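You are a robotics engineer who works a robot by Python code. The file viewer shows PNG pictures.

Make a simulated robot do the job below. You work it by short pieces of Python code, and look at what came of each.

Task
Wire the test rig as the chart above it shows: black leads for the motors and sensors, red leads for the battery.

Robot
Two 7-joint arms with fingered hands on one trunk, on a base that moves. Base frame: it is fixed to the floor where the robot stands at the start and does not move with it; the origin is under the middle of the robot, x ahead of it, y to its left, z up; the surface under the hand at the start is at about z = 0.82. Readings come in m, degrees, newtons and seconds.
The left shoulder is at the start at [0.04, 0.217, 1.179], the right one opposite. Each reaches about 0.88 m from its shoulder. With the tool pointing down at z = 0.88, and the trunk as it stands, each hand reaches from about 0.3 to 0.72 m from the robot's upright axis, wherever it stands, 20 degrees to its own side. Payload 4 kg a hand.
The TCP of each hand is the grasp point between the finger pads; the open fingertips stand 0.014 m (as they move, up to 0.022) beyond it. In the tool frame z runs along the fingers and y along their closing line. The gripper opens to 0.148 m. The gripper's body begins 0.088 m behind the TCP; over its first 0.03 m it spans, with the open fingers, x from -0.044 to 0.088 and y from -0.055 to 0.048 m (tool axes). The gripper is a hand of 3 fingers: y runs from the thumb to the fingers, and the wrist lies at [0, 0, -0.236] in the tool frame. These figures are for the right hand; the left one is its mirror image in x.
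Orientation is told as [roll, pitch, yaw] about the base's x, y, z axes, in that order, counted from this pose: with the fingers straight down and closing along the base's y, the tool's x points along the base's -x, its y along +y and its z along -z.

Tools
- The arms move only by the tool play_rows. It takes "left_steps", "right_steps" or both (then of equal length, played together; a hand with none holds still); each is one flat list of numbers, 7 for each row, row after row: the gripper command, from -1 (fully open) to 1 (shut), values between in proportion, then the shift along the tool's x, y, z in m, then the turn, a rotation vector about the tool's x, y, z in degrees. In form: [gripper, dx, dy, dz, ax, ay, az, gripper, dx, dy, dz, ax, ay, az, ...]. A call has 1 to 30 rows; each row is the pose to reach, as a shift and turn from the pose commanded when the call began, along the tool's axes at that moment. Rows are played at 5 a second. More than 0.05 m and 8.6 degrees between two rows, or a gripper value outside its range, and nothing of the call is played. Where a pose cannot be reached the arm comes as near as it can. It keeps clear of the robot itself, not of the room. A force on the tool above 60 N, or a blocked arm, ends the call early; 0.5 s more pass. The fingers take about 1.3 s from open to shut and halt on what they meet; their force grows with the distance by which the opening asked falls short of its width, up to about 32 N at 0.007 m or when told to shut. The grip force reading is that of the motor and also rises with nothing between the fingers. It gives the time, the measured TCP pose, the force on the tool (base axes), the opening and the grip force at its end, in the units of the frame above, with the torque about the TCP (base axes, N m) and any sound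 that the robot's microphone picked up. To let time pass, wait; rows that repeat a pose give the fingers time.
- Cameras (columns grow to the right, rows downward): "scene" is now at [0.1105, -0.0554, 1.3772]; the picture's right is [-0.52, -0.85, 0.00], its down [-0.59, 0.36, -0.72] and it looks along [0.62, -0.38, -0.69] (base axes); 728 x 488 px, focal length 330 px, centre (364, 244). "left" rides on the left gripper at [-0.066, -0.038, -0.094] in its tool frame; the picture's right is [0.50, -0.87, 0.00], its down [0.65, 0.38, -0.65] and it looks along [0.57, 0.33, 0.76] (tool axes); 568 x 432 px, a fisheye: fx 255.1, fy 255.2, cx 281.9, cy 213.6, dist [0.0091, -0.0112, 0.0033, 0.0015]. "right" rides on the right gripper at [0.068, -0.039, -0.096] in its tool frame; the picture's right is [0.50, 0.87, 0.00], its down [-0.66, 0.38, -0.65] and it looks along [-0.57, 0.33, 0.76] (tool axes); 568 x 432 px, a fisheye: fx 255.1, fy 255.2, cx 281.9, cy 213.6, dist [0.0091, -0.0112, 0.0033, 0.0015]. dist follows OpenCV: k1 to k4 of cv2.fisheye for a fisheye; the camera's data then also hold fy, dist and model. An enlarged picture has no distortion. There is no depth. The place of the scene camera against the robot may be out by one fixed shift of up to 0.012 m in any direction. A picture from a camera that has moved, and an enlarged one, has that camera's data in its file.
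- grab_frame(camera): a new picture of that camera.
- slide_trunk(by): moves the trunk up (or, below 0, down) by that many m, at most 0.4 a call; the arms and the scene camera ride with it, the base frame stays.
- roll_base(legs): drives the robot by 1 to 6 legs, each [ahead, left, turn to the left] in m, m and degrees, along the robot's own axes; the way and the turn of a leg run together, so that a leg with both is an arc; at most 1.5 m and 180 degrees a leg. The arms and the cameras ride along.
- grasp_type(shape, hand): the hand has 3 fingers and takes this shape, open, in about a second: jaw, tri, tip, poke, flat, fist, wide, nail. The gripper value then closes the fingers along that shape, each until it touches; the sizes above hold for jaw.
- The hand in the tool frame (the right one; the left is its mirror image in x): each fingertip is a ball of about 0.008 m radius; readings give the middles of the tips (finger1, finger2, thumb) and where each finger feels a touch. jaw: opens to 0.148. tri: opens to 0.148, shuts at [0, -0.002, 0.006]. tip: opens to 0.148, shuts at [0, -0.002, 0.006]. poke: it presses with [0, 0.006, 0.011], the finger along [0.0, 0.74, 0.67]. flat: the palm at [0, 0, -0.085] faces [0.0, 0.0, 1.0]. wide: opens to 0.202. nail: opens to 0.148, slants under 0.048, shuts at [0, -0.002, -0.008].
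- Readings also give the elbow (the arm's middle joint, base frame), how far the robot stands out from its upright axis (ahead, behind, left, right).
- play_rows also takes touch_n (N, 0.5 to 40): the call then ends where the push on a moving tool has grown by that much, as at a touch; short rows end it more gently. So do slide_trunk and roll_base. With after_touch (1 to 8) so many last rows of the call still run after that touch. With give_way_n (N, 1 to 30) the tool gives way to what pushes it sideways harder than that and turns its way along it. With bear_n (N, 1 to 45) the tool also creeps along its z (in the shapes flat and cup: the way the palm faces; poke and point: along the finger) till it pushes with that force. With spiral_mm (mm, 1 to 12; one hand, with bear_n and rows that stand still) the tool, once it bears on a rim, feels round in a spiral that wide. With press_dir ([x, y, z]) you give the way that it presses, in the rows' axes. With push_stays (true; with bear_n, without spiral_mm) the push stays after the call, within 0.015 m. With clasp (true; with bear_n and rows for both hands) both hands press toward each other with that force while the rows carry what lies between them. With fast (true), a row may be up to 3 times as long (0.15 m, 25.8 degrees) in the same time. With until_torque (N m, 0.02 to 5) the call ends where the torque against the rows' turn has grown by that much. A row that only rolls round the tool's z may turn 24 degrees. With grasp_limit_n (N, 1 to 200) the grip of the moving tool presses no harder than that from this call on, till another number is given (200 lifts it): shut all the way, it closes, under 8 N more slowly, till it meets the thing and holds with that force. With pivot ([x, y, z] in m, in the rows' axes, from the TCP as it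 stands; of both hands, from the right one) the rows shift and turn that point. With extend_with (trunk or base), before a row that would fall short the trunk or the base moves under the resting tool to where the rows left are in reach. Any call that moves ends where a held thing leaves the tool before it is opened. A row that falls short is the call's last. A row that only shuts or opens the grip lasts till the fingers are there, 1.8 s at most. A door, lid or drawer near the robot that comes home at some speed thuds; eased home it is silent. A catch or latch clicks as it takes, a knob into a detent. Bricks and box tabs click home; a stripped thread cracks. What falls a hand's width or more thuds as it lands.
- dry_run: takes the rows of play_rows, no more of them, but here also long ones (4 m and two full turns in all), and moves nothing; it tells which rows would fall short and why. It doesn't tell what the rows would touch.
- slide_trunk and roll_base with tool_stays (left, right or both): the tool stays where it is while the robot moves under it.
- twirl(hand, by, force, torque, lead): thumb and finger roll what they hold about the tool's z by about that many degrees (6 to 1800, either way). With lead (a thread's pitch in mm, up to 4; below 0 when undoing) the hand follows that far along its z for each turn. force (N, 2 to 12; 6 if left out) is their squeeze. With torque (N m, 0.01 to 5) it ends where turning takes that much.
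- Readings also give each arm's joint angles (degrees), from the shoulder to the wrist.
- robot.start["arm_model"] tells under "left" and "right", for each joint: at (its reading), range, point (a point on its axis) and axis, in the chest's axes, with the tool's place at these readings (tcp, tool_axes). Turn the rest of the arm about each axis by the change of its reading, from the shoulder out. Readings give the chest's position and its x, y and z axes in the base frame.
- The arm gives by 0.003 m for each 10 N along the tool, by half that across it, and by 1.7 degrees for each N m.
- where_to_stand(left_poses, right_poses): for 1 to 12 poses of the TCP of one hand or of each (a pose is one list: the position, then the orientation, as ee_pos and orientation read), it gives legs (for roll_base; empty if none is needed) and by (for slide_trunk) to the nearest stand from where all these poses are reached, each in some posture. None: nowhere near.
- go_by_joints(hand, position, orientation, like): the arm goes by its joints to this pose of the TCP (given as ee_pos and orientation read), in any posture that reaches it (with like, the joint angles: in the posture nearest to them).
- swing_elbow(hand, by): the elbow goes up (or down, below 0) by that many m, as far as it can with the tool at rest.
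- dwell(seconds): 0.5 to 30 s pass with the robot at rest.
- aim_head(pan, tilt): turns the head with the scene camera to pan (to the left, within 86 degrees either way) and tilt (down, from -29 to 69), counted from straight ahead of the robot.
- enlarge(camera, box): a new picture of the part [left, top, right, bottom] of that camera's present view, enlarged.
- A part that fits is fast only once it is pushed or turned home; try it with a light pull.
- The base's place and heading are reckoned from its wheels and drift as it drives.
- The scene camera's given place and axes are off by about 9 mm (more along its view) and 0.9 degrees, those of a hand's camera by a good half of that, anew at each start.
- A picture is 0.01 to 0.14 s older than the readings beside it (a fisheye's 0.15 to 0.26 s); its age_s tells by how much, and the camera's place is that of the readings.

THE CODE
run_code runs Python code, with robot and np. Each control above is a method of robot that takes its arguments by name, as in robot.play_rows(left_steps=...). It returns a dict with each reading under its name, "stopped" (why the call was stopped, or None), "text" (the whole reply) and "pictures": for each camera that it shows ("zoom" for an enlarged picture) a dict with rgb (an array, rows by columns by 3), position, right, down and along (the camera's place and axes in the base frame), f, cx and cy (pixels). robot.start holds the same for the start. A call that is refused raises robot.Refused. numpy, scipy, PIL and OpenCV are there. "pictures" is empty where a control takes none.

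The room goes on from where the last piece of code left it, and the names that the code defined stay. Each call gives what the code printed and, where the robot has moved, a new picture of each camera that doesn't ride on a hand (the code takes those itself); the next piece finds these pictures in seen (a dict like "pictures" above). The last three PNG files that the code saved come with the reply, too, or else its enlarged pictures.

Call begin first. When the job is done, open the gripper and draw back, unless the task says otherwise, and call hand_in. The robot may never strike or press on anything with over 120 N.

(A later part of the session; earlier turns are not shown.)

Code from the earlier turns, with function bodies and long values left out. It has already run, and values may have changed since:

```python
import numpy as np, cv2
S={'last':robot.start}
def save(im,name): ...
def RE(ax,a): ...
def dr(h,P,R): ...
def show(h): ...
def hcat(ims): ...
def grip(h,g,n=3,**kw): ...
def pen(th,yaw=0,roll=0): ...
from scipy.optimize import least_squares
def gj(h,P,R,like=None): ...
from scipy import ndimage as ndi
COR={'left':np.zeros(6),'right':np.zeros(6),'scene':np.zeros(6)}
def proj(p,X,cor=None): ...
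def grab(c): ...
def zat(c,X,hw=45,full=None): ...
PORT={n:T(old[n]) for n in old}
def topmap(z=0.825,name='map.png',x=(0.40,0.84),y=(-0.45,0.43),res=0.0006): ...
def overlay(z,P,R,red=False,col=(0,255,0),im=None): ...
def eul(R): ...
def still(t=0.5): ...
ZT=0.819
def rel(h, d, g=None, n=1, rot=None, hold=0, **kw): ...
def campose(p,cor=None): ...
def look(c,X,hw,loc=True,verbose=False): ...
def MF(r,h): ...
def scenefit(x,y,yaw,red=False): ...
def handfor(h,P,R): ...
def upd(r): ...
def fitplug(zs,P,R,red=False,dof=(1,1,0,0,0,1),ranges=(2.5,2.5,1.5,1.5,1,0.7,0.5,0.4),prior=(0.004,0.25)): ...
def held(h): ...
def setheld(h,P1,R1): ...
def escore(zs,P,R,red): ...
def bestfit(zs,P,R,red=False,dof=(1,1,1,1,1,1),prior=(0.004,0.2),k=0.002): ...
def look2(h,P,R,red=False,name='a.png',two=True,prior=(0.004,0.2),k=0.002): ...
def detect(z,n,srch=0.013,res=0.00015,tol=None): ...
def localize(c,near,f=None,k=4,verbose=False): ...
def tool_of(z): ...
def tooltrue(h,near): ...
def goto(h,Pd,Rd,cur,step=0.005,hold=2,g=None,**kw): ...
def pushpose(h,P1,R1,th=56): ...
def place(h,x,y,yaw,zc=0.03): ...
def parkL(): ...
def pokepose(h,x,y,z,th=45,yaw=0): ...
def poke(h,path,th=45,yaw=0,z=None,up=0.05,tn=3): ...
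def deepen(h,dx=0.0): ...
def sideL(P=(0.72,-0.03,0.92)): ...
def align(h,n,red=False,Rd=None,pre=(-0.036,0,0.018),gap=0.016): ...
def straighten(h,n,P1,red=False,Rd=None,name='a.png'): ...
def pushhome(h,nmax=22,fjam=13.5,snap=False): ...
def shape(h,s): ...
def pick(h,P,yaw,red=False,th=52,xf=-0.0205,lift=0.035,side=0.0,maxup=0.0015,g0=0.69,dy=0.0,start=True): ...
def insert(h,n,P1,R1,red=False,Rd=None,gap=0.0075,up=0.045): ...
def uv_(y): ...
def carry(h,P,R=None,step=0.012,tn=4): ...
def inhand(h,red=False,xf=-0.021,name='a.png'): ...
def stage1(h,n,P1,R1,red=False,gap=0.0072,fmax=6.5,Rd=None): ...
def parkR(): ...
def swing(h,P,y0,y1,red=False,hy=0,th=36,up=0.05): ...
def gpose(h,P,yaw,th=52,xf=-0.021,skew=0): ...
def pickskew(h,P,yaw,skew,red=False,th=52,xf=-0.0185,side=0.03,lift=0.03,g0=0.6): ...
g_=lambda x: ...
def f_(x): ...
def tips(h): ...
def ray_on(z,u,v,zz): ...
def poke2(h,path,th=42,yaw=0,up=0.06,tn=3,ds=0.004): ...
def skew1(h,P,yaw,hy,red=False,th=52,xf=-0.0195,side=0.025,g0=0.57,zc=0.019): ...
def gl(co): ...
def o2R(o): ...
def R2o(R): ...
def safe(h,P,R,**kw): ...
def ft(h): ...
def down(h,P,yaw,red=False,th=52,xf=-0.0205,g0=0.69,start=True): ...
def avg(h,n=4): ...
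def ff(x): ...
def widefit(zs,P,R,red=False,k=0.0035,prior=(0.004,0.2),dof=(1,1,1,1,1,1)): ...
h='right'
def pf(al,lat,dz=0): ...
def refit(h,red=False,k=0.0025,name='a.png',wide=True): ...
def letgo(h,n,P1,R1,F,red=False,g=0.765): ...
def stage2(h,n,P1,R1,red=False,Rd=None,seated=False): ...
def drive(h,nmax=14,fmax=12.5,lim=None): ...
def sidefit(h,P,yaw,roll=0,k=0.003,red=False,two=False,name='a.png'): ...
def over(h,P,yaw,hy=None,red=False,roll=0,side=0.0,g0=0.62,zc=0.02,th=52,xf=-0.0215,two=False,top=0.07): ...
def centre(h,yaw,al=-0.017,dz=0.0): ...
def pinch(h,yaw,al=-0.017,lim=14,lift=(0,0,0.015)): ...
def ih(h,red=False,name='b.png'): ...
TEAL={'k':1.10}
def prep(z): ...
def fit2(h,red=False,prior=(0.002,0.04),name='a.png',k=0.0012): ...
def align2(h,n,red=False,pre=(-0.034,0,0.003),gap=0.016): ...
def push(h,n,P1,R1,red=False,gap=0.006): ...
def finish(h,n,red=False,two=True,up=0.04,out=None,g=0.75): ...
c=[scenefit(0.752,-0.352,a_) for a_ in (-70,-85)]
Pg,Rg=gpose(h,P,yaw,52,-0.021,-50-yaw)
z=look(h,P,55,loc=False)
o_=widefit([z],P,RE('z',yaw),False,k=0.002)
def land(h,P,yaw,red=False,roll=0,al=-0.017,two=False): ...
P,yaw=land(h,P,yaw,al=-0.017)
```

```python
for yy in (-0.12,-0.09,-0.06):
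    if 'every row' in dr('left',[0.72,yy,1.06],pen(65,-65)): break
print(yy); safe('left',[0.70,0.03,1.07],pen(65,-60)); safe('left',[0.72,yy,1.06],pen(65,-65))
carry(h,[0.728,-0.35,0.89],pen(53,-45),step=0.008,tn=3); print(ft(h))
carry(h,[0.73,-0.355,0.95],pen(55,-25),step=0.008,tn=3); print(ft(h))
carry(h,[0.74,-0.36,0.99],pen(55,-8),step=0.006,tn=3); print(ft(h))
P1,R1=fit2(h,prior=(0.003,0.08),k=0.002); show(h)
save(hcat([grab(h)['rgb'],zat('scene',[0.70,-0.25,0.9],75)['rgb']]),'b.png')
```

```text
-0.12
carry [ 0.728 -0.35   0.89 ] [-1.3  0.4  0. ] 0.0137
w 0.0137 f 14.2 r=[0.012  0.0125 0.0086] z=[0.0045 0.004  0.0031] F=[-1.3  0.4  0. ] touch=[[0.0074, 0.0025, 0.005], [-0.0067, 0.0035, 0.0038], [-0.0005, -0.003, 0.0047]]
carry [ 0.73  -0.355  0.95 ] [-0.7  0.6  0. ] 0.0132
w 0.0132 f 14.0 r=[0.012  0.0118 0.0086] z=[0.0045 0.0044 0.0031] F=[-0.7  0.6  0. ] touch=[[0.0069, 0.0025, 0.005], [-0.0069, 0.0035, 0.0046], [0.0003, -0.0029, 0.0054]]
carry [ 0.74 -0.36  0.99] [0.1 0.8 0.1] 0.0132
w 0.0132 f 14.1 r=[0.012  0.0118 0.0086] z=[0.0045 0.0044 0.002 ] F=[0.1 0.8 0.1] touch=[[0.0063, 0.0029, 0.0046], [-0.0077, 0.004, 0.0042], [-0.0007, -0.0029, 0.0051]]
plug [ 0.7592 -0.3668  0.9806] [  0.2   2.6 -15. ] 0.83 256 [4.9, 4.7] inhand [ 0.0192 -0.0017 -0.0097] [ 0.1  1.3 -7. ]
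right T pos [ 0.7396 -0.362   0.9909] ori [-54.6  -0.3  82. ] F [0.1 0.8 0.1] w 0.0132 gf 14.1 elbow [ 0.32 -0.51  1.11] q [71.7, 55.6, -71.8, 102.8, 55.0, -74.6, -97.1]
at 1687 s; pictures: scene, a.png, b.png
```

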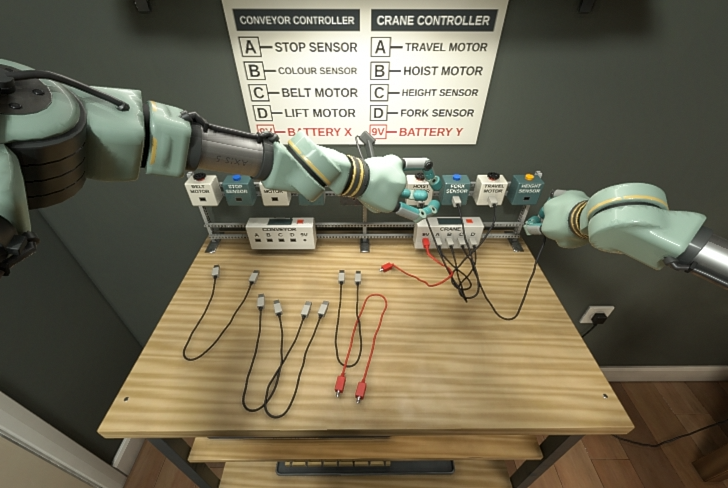

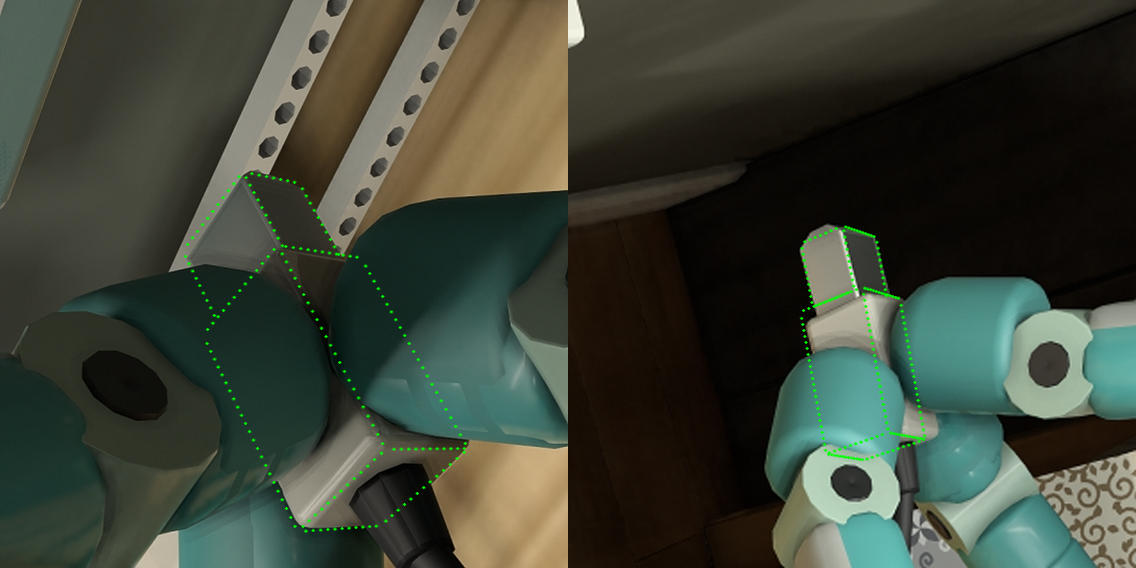

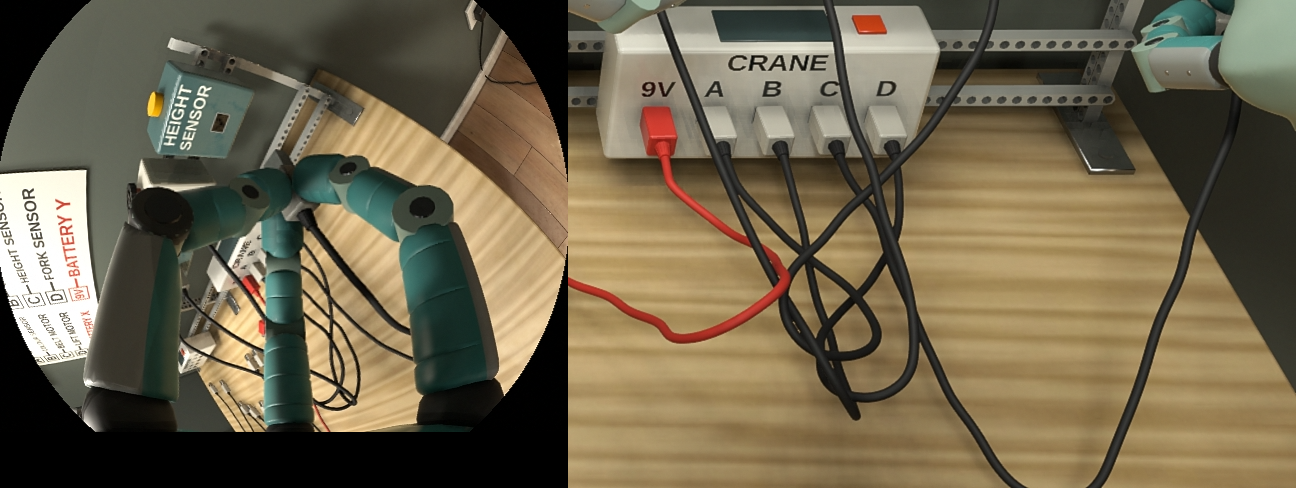

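```python
Ph,Rh=handfor(h,PORT['height']+[-0.045,0,0.003],np.eye(3)); carry(h,Ph,Rh,step=0.006,tn=3)
P1,R1=refit(h,k=0.002,name='c.png')
TEAL['k']=1.5
P1,R1=align2(h,'height')
```

```text
carry [ 0.76  -0.364  0.996] [ 0.7 -0.2  0.1] 0.0125
plug [ 0.7792 -0.3637  0.9854] [0.1 6.3 2.1] 0.89 268 5.25
inhand [ 0.0186 -0.0019 -0.0097] [ 0.1  7.7 -4.8]
carry [ 0.771 -0.363  0.994] [ 0.8 -0.7  0.2] 0.0124
plug [ 0.7904 -0.3633  0.9878] [-0.7 -0.1  1.1] 0.95 285 [4.9, 5.4] inhand [ 0.0172 -0.0021 -0.0092] [-0.4  7.7 -3.5]
right no ports
plug [ 0.8067 -0.3625  0.9848] [-0.3 -0.6  2.6] 0.94 287 [4.7, 5.3] inhand [ 0.0174 -0.0018 -0.0097] [-0.2  7.  -1. ]
off [-0.0181  0.0004  0.0008] [-0.1 -0.1 -0.5]
right no ports
plug [ 0.8089 -0.3627  0.984 ] [ 0.4 -0.7 -0.3] 0.88 257 [5.0, 4.9] inhand [ 0.0178 -0.0017 -0.01  ] [-0.1  6.4 -1.4]
off [-0.0159  0.0002  0.    ] nose [-0.0039  0.0001  0.0001] w 0.0123 f 14.2 r=[0.013  0.0128 0.007 ] z=[0.0052 0.0038 0.003 ] F=[ 0.3  0.  -0.1] touch=[[0.0068, 0.0042, 0.0051], [-0.007, 0.0046, 0.0048], [0.0006, -0.0024, 0.0048]]
at 1692 s; pictures: scene, c.png, b.png, a.png
```

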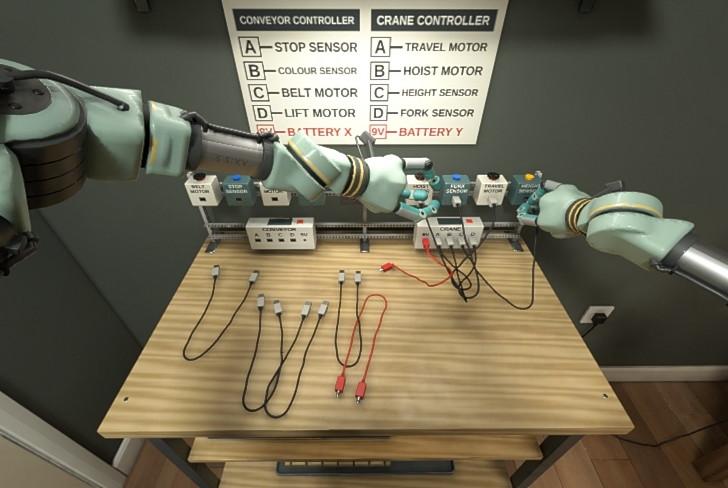

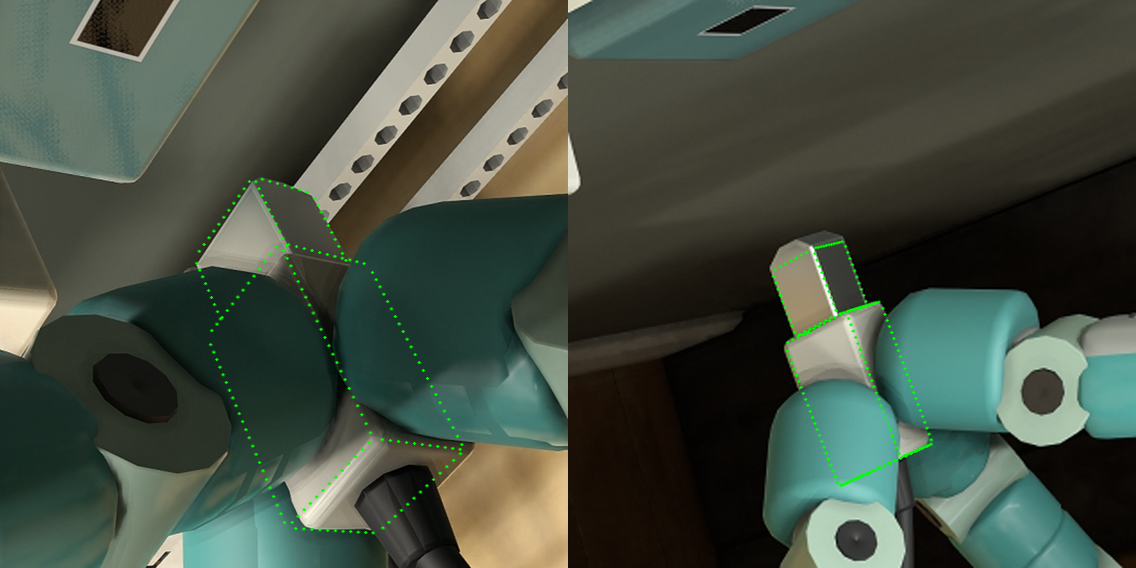

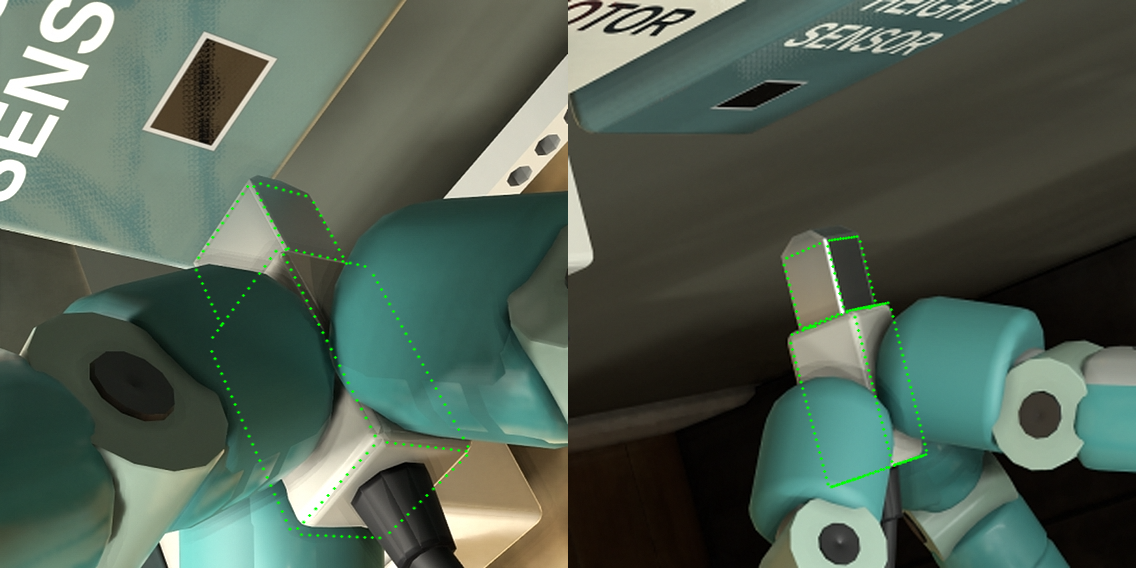

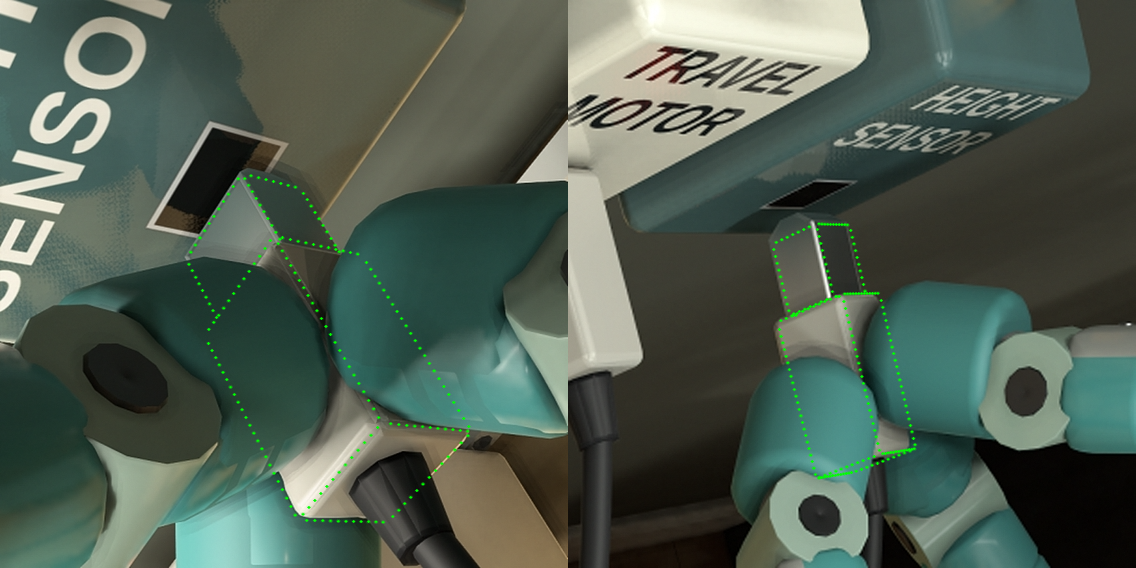

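```python
def portfix(n):
    out=[]
    for z in S['zs']:
        Pq,s_=detect(z,n,0.010,tol=0.003); print(z['cam'],round(s_,2),(Pq-PORT[n]).round(4))
        if s_>0.3:
            uv=proj(z,Pq); c0=COR[z['cam']]+z.get('dc',0)
            sol=least_squares(lambda x: np.r_[(proj(z,PORT[n],c0+x)-uv)/z['f']/0.0004,x/np.array([.0007]*3+[.001]*3)],np.zeros(6),x_scale=0.001); z['dc']=z.get('dc',0)+sol.x
portfix('height')
P1,R1,sc,n=fitplug(S['zs'],P1,R1,False,dof=(1,1,1,1,1,1),ranges=(1,.7,.5,.4),prior=(0.002,0.02)); print((P1-PORT['height']).round(4),eul(R1),sc,n)
snap,P1,R1=push(h,'height',P1,R1)
```

```text
right 0.88 [ 0.     -0.0003  0.0013]
left 0.95 [0.     0.0001 0.0014]
[-0.016   0.0001 -0.0008] [0.3 0.6 0.2] 0.8430493273542601 223
[(0.2, 0.1, -0.1), (0.2, -0.1, 0.0), (0.3, -0.3, -0.5), (-0.4, -0.4, -0.1), (-0.3, -0.4, -0.1), (-1.2, -0.4, 0.1), (-2.6, -0.1, -0.0), (-3.0, 0.3, 0.2), (-2.7, 0.2, 0.3), (-2.8, 0.2, 0.3), (-3.0, 0.0, 0.1), (-4.9, 0.1, 0.8), (-6.0, 0.7, 0.5)] 0.0123
right no ports
plug [ 0.82  -0.364  0.984] [ 6.5 -2.   3.1] 0.93 177 4.7
in [-0.0048 -0.0011 -0.    ]
[(-6.6, -0.5, 0.8), (-8.1, 0.1, 0.3), (-8.7, -0.8, 1.0), (-6.8, -0.6, 0.3), (-7.0, 0.1, 0.9), 'snap', (-7.3, -0.2, 1.5), (-8.7, -0.1, 1.0), (-10.8, -0.3, 1.8)]
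w 0.0121 f 24.2 r=[0.0126 0.0127 0.0047] z=[0.0039 0.0043 0.0015] F=[-10.8  -0.3   1.8] touch=[[0.0075, 0.0042, 0.0047], [-0.0075, 0.0056, 0.0041], [0.0003, -0.0009, 0.0055]]
right no ports
plug [ 0.8249 -0.3623  0.9846] [ 2.5 -1.8  1.5] 0.93 152 4.92
snap True [0.0001 0.0006 0.0006]
at 1717 s; pictures: scene, b.png, a.png
```

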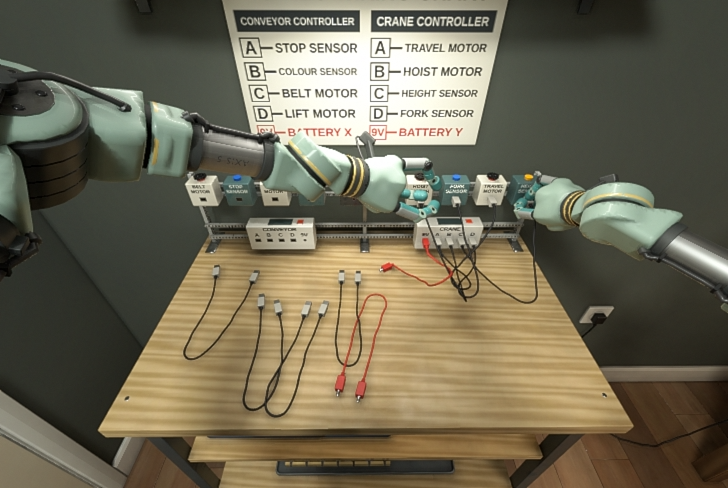

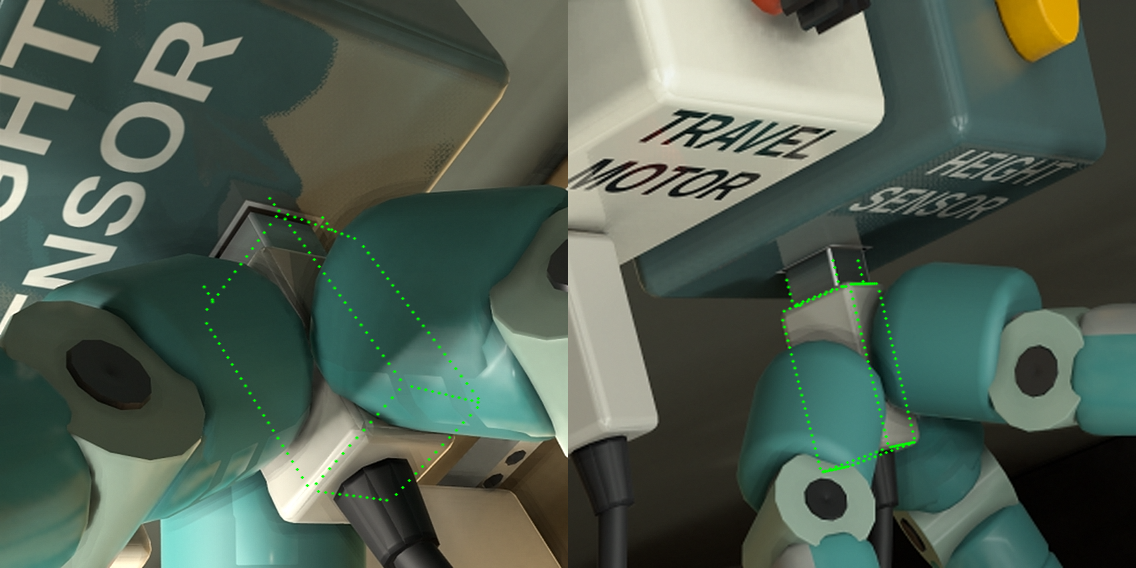

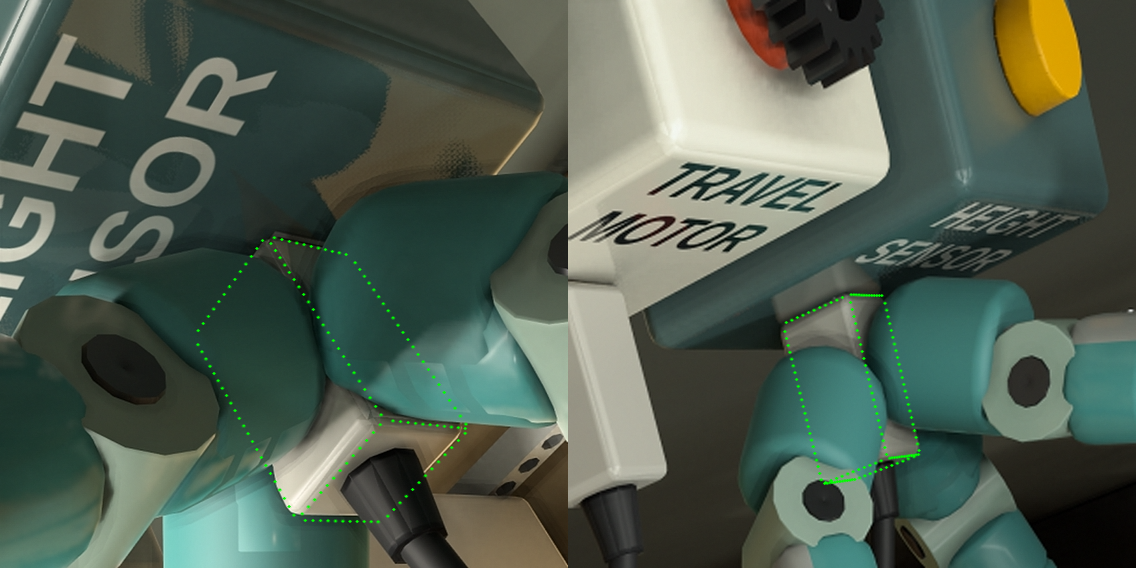

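```python
finish(h,'height'); TEAL['k']=1.10
carry(h,[0.72,-0.38,1.07],pen(58)); grip(h,0.6,3); parkR()
safe('left',[0.68,0.03,1.08],pen(62,-55)); safe('left',[0.66,0.13,1.05],pen(62,-45)); still(0.5)
im=topmap(y=(-0.44,0.10),x=(0.50,0.86),res=0.0004)
save(zat('left',[0.72,-0.11,0.87],75)['rgb'],'a.png')
```

```text
pull [-10.2, -7.7, -4.6, -2.5, 0.0, 0.9, 3.6]
open [0.5 0.3 0.3] None
[ 0.2 -0.2  0.2]
plug [ 0.825  -0.3616  0.9854] [ 3.4 -0.5  1. ] 0.97 256 4.94
height gap [0.0002 0.0013 0.0014]
carry [ 0.72 -0.38  1.07] [ 0.4 -0.6  0.1] 0.0185
at 1737 s; pictures: scene, b.png, map.png, a.png
```

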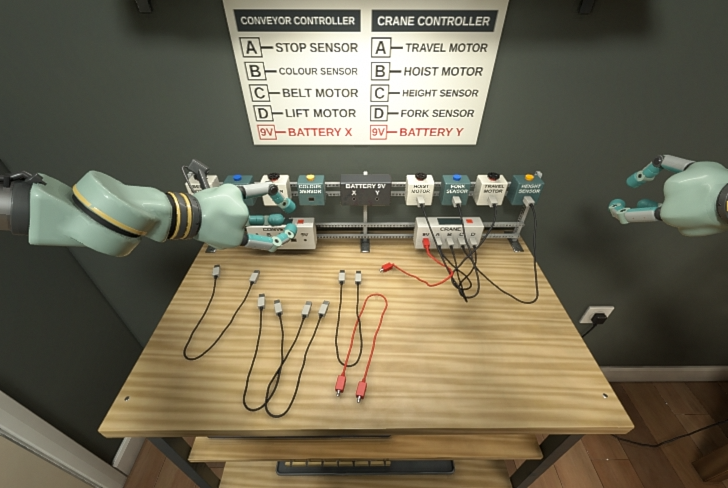

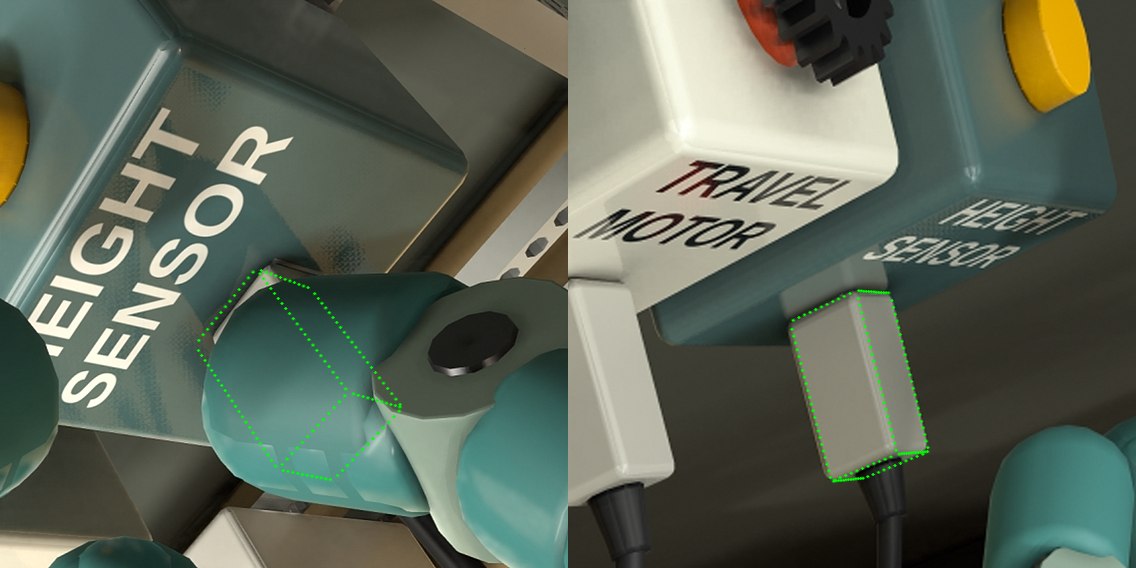

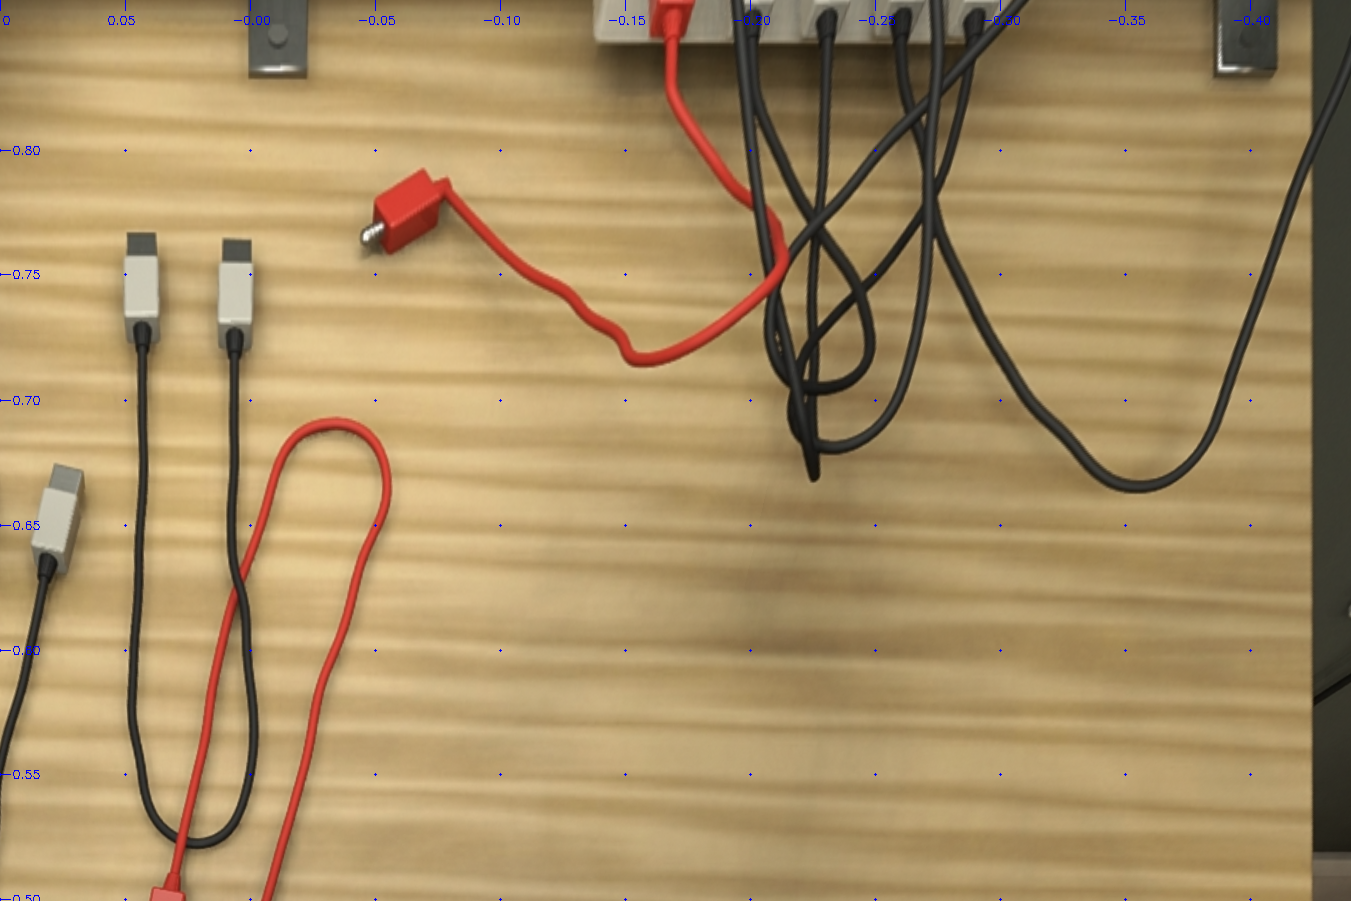

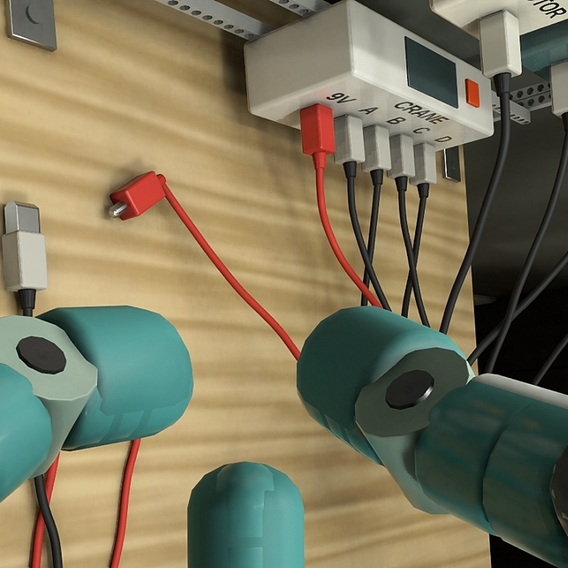

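```python
def tri_red(pts,cam,f=None):
    f=grab(cam) if f is None else f; o=campose(grab('scene'))[0]; rgb=f['rgb'].astype(float)
    red=ndi.gaussian_filter(np.clip(rgb[...,0]-1.6*rgb[...,1],0,60),0.8)
    for x_,y_ in pts:
        zs=np.arange(0.82,0.97,0.001); X=o+(np.array([x_,y_,0.825])-o)*((o[2]-zs)/(o[2]-0.825))[:,None]
        uv=proj(f,X); v=ndi.map_coordinates(red,[uv[:,1],uv[:,0]],order=1)
        pk=[i for i in range(1,len(v)-1) if v[i]>8 and v[i]>=v[i-1] and v[i]>v[i+1]]
        print((x_,y_),[X[i].round(3).tolist() for i in pk])
safe('left',[0.66,0.10,0.97],pen(62,-35)); still(0.5)
tri_red([(0.784,-0.080),(0.768,-0.095),(0.752,-0.110),(0.742,-0.129),(0.73,-0.142),(0.716,-0.155),(0.724,-0.178),(0.745,-0.208),(0.785,-0.195),(0.82,-0.169)],'left')
zr=zat('left',[0.77,-0.06,0.825],30); zs_=zat('scene',[0.77,-0.06,0.825],40)
o_=widefit([zr,zs_],np.array([0.766,-0.053,0.825]),RE('z',118),True,k=0.003,prior=(0.01,0.3)); print(o_[0].round(4),eul(o_[1]),o_[2:])
save(hcat([overlay(zr,o_[0],o_[1],True),grab('left')['rgb']]),'a.png')
```

```text
(0.784, -0.08) [[0.788, -0.081, 0.821]]
(0.768, -0.095) [[0.771, -0.096, 0.822], [0.635, -0.073, 0.955]]
(0.752, -0.11) [[0.754, -0.11, 0.823], [0.749, -0.109, 0.828], [0.631, -0.086, 0.947]]
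(0.742, -0.129) [[0.629, -0.102, 0.941]]
(0.73, -0.142) [[0.629, -0.115, 0.931]]
(0.716, -0.155) [[0.647, -0.134, 0.9], [0.635, -0.131, 0.912], [0.632, -0.129, 0.916]]
(0.724, -0.178) [[0.629, -0.145, 0.926]]
(0.745, -0.208) []
(0.785, -0.195) [[0.756, -0.185, 0.853], [0.753, -0.184, 0.855], [0.75, -0.183, 0.858], [0.738, -0.179, 0.87]]
(0.82, -0.169) [[0.776, -0.157, 0.864]]
[ 0.7681 -0.0516  0.8254] [  2.5   1.6 121.1] (0.868663594470046, 434, np.float32(5.5394807))
at 1739 s; pictures: scene, a.png
```

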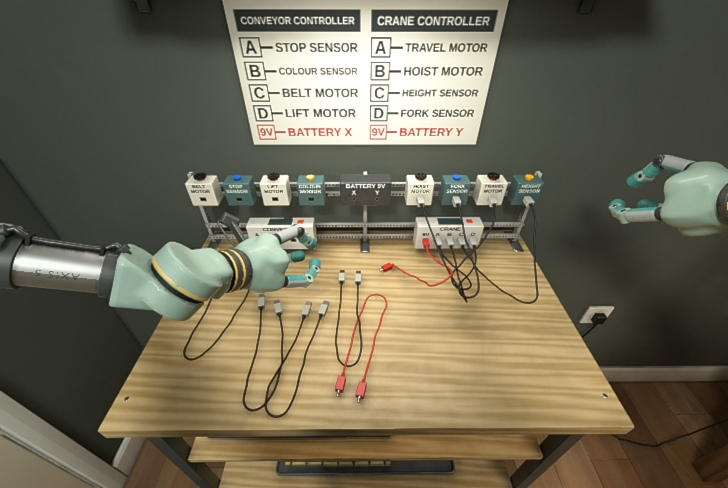

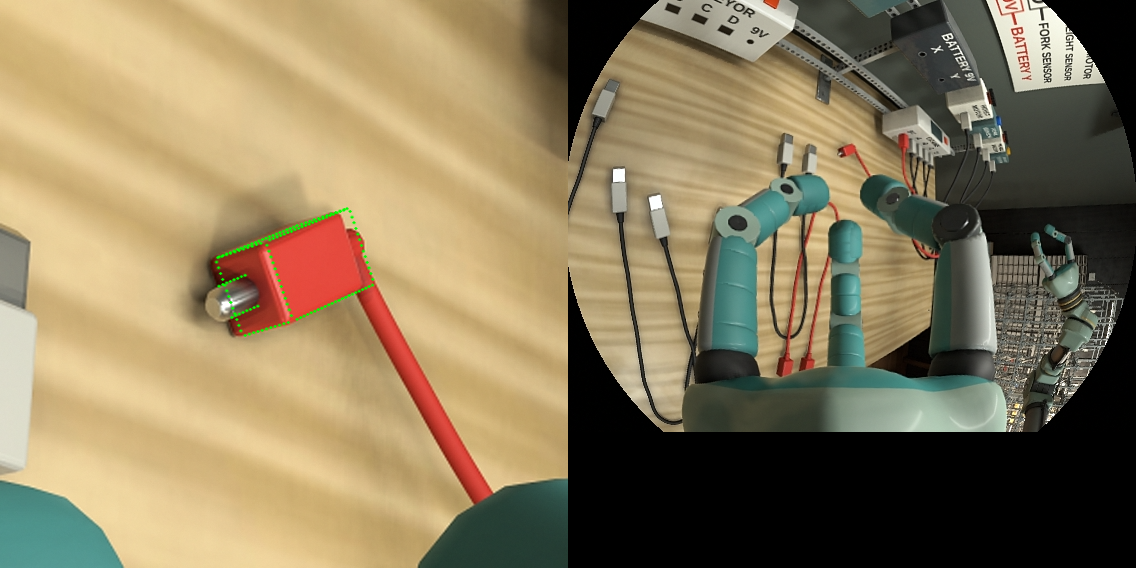

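```python
import inspect
import dis
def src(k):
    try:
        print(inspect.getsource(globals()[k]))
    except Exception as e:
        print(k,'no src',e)
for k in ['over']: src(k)
im=topmap()
show('left'); show('right')
```

```text
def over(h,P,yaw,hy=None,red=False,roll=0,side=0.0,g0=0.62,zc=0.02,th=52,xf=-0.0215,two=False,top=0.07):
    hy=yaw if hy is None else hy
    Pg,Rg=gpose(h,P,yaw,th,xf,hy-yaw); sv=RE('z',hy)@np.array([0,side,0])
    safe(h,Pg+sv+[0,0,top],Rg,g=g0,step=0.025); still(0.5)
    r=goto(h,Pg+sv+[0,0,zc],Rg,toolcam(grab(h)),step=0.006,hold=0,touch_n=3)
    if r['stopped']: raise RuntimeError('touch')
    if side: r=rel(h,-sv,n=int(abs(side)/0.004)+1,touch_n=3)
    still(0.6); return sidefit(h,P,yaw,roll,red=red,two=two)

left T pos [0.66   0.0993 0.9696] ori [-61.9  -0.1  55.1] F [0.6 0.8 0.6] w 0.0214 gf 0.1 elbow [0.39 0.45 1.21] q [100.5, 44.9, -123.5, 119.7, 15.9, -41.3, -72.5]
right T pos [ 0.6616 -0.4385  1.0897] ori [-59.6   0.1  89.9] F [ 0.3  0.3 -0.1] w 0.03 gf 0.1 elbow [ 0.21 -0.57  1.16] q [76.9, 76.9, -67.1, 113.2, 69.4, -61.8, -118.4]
at 1739 s; pictures: map.png
```

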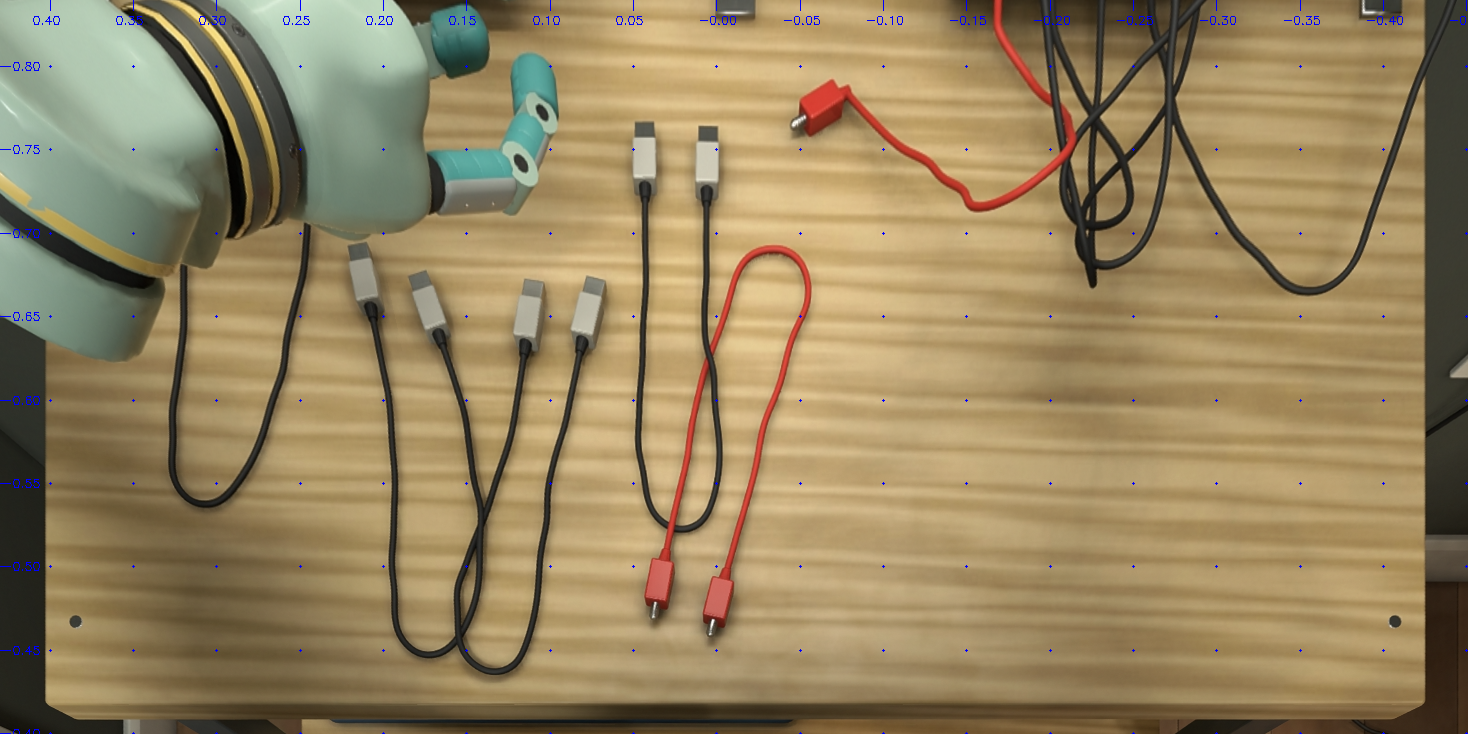

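```python
f=grab('scene'); save(f['rgb'],'a.png')
z=zat('scene',np.array([0.74,-0.10,0.86]),90); save(z['rgb'],'b.png')
```

```text
at 1739 s; pictures: a.png, b.png
```

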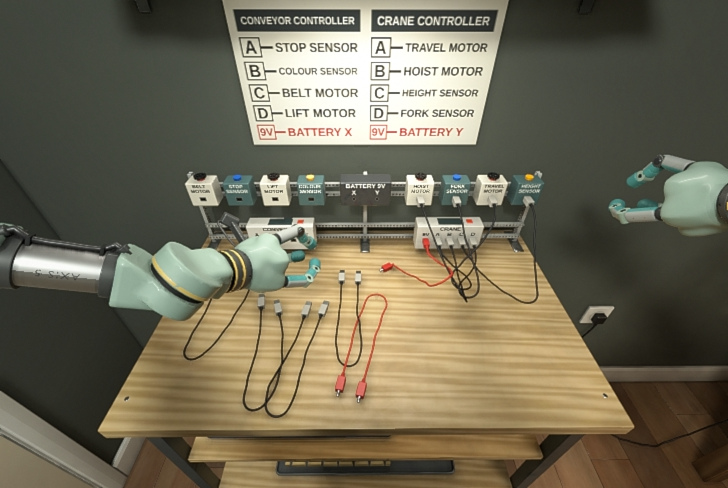

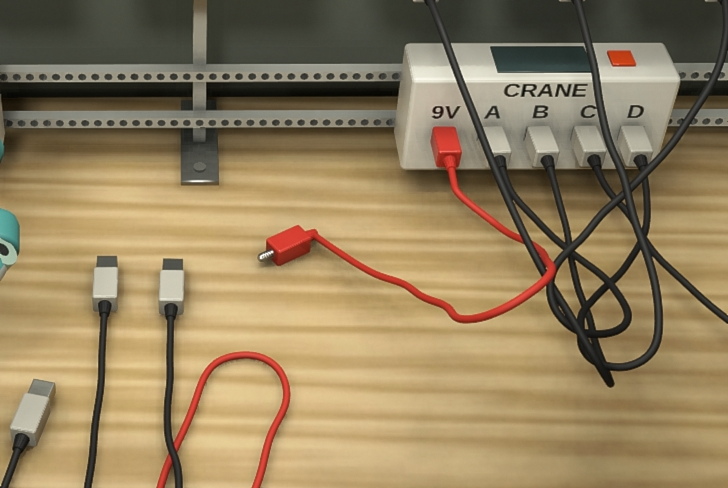

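```python
h='left'
P,yaw,im=scenefit(0.768,-0.052,121,red=True); save(im,'a.png')
bt=P[:2]-0.032*uv_(yaw); print(bt)
for hy in (-10,-15,-25):
    for xy in (bt+0.027*uv_(160),bt+0.027*uv_(48)):
        Pp,Rp=pokepose(h,*xy,ZT+0.0115,40,hy); print(hy,xy.round(3),dr(h,Pp,Rp)[:150])
```

```text
scene [ 0.7687 -0.0517  0.825 ] [  0.    0.  121.3] 0.95 223
[ 0.78533868 -0.07905101]
-10 [ 0.76 -0.07] every row is in reach
left fingertips at the last pose, as now bent (base frame): [[0.686, -0.32, 0.827], [0.669, -0.347, 0.827], [0.695, -0.344, 0.84
-10 [ 0.803 -0.059] every row is in reach
left fingertips at the last pose, as now bent (base frame): [[0.73, -0.325, 0.827], [0.713, -0.353, 0.827], [0.74, -0.35, 0.845]
-15 [ 0.76 -0.07] every row is in reach
left fingertips at the last pose, as now bent (base frame): [[0.687, -0.32, 0.827], [0.668, -0.346, 0.827], [0.695, -0.345, 0.84
-15 [ 0.803 -0.059] every row is in reach
left fingertips at the last pose, as now bent (base frame): [[0.732, -0.326, 0.827], [0.713, -0.351, 0.827], [0.739, -0.351, 0.8
-25 [ 0.76 -0.07] every row is in reach
left fingertips at the last pose, as now bent (base frame): [[0.691, -0.321, 0.827], [0.667, -0.342, 0.827], [0.693, -0.347, 0.8
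-25 [ 0.803 -0.059] every row is in reach
left fingertips at the last pose, as now bent (base frame): [[0.735, -0.326, 0.827], [0.711, -0.348, 0.827], [0.738, -0.352, 0.8
at 1739 s; pictures: scene, a.png
```

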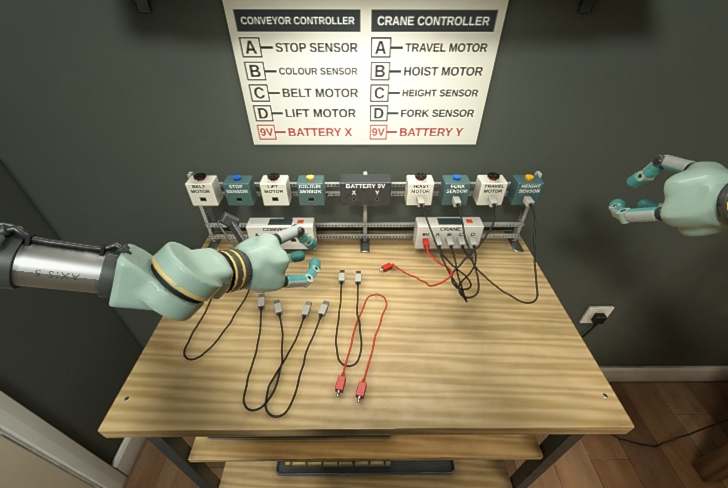

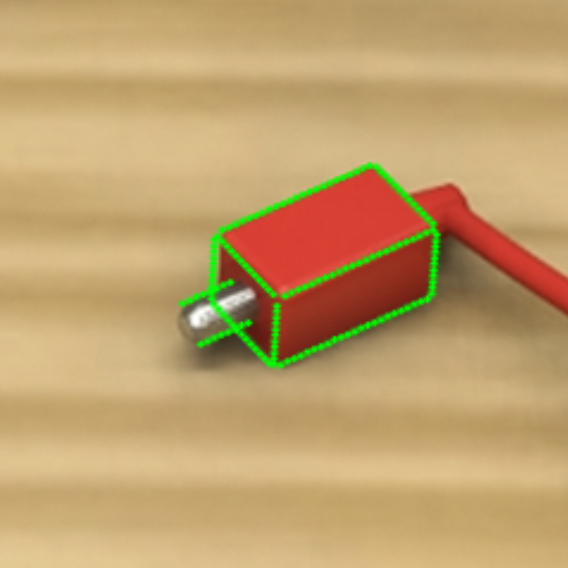

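```python
h='left'
shape(h,'poke')
path=[tuple(bt+0.027*uv_(a_)) for a_ in np.linspace(164,95,5)]
r=poke(h,path,th=40,yaw=-15,z=ZT+0.0115,up=0.06)
still(0.5)
save(hcat([grab('left')['rgb'],zat('scene',np.array([0.78,-0.06,0.83]),50)['rgb']]),'a.png')
```

```text
[ 0.   0.4 -1.4]
at 1750 s; pictures: scene, a.png
```

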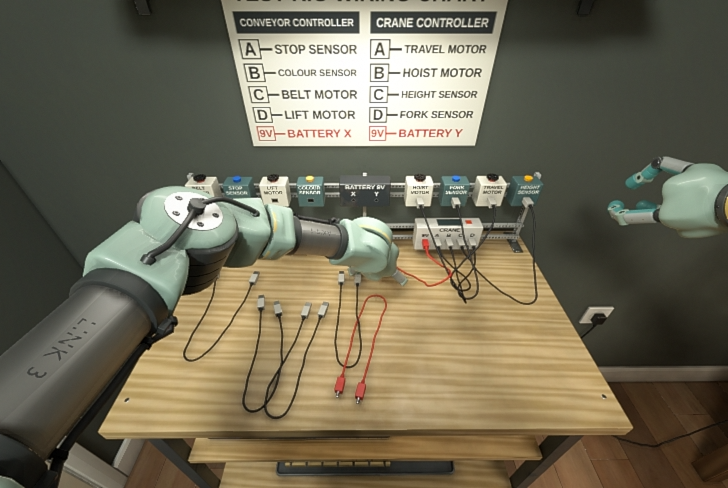

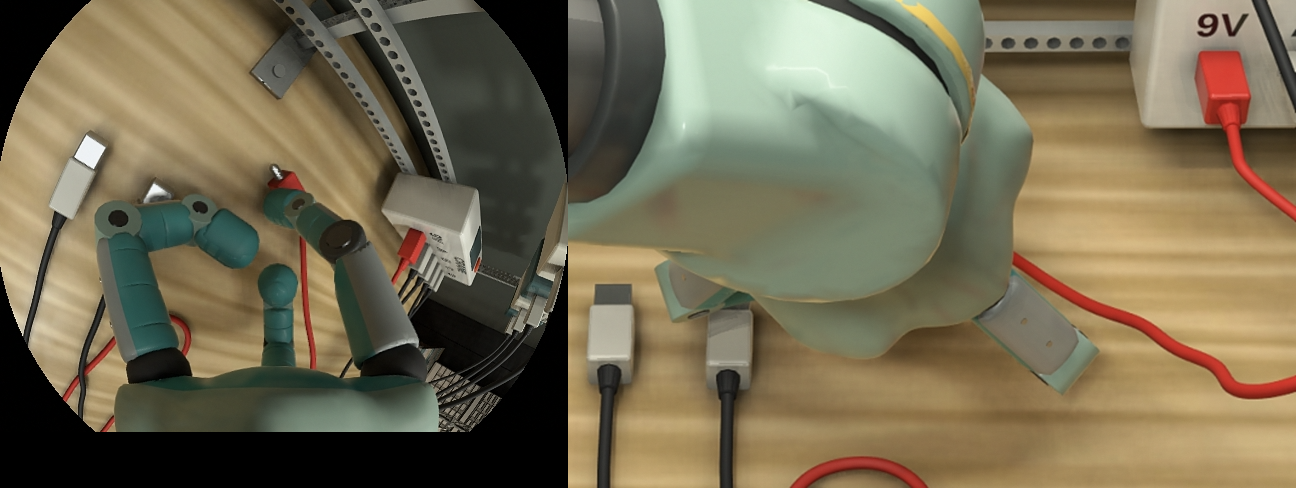

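```python
path=[bt+0.027*uv_(a_) for a_ in np.linspace(95,46,4)]
for a_,b_ in zip(path[:-1],path[1:]):
    d=np.r_[b_-a_,0]; r=rel(h,d,n=2,touch_n=3)
    if r['stopped']: break
print(MF(r,h).round(1)); still(0.5)
im1=grab('left')['rgb']
rel(h,[-0.002,0.004,0]); rel(h,[-0.012,0.005,0.025],n=3,touch_n=3); 
shape_=None
safe(h,[0.70,0.06,0.95],pen(55,-35)); still(0.5)
save(hcat([im1,zat('scene',np.array([0.78,-0.08,0.83]),70)['rgb']]),'a.png')
```

```text
[-0.2  1.3 -0.4]
at 1759 s; pictures: scene, a.png
```

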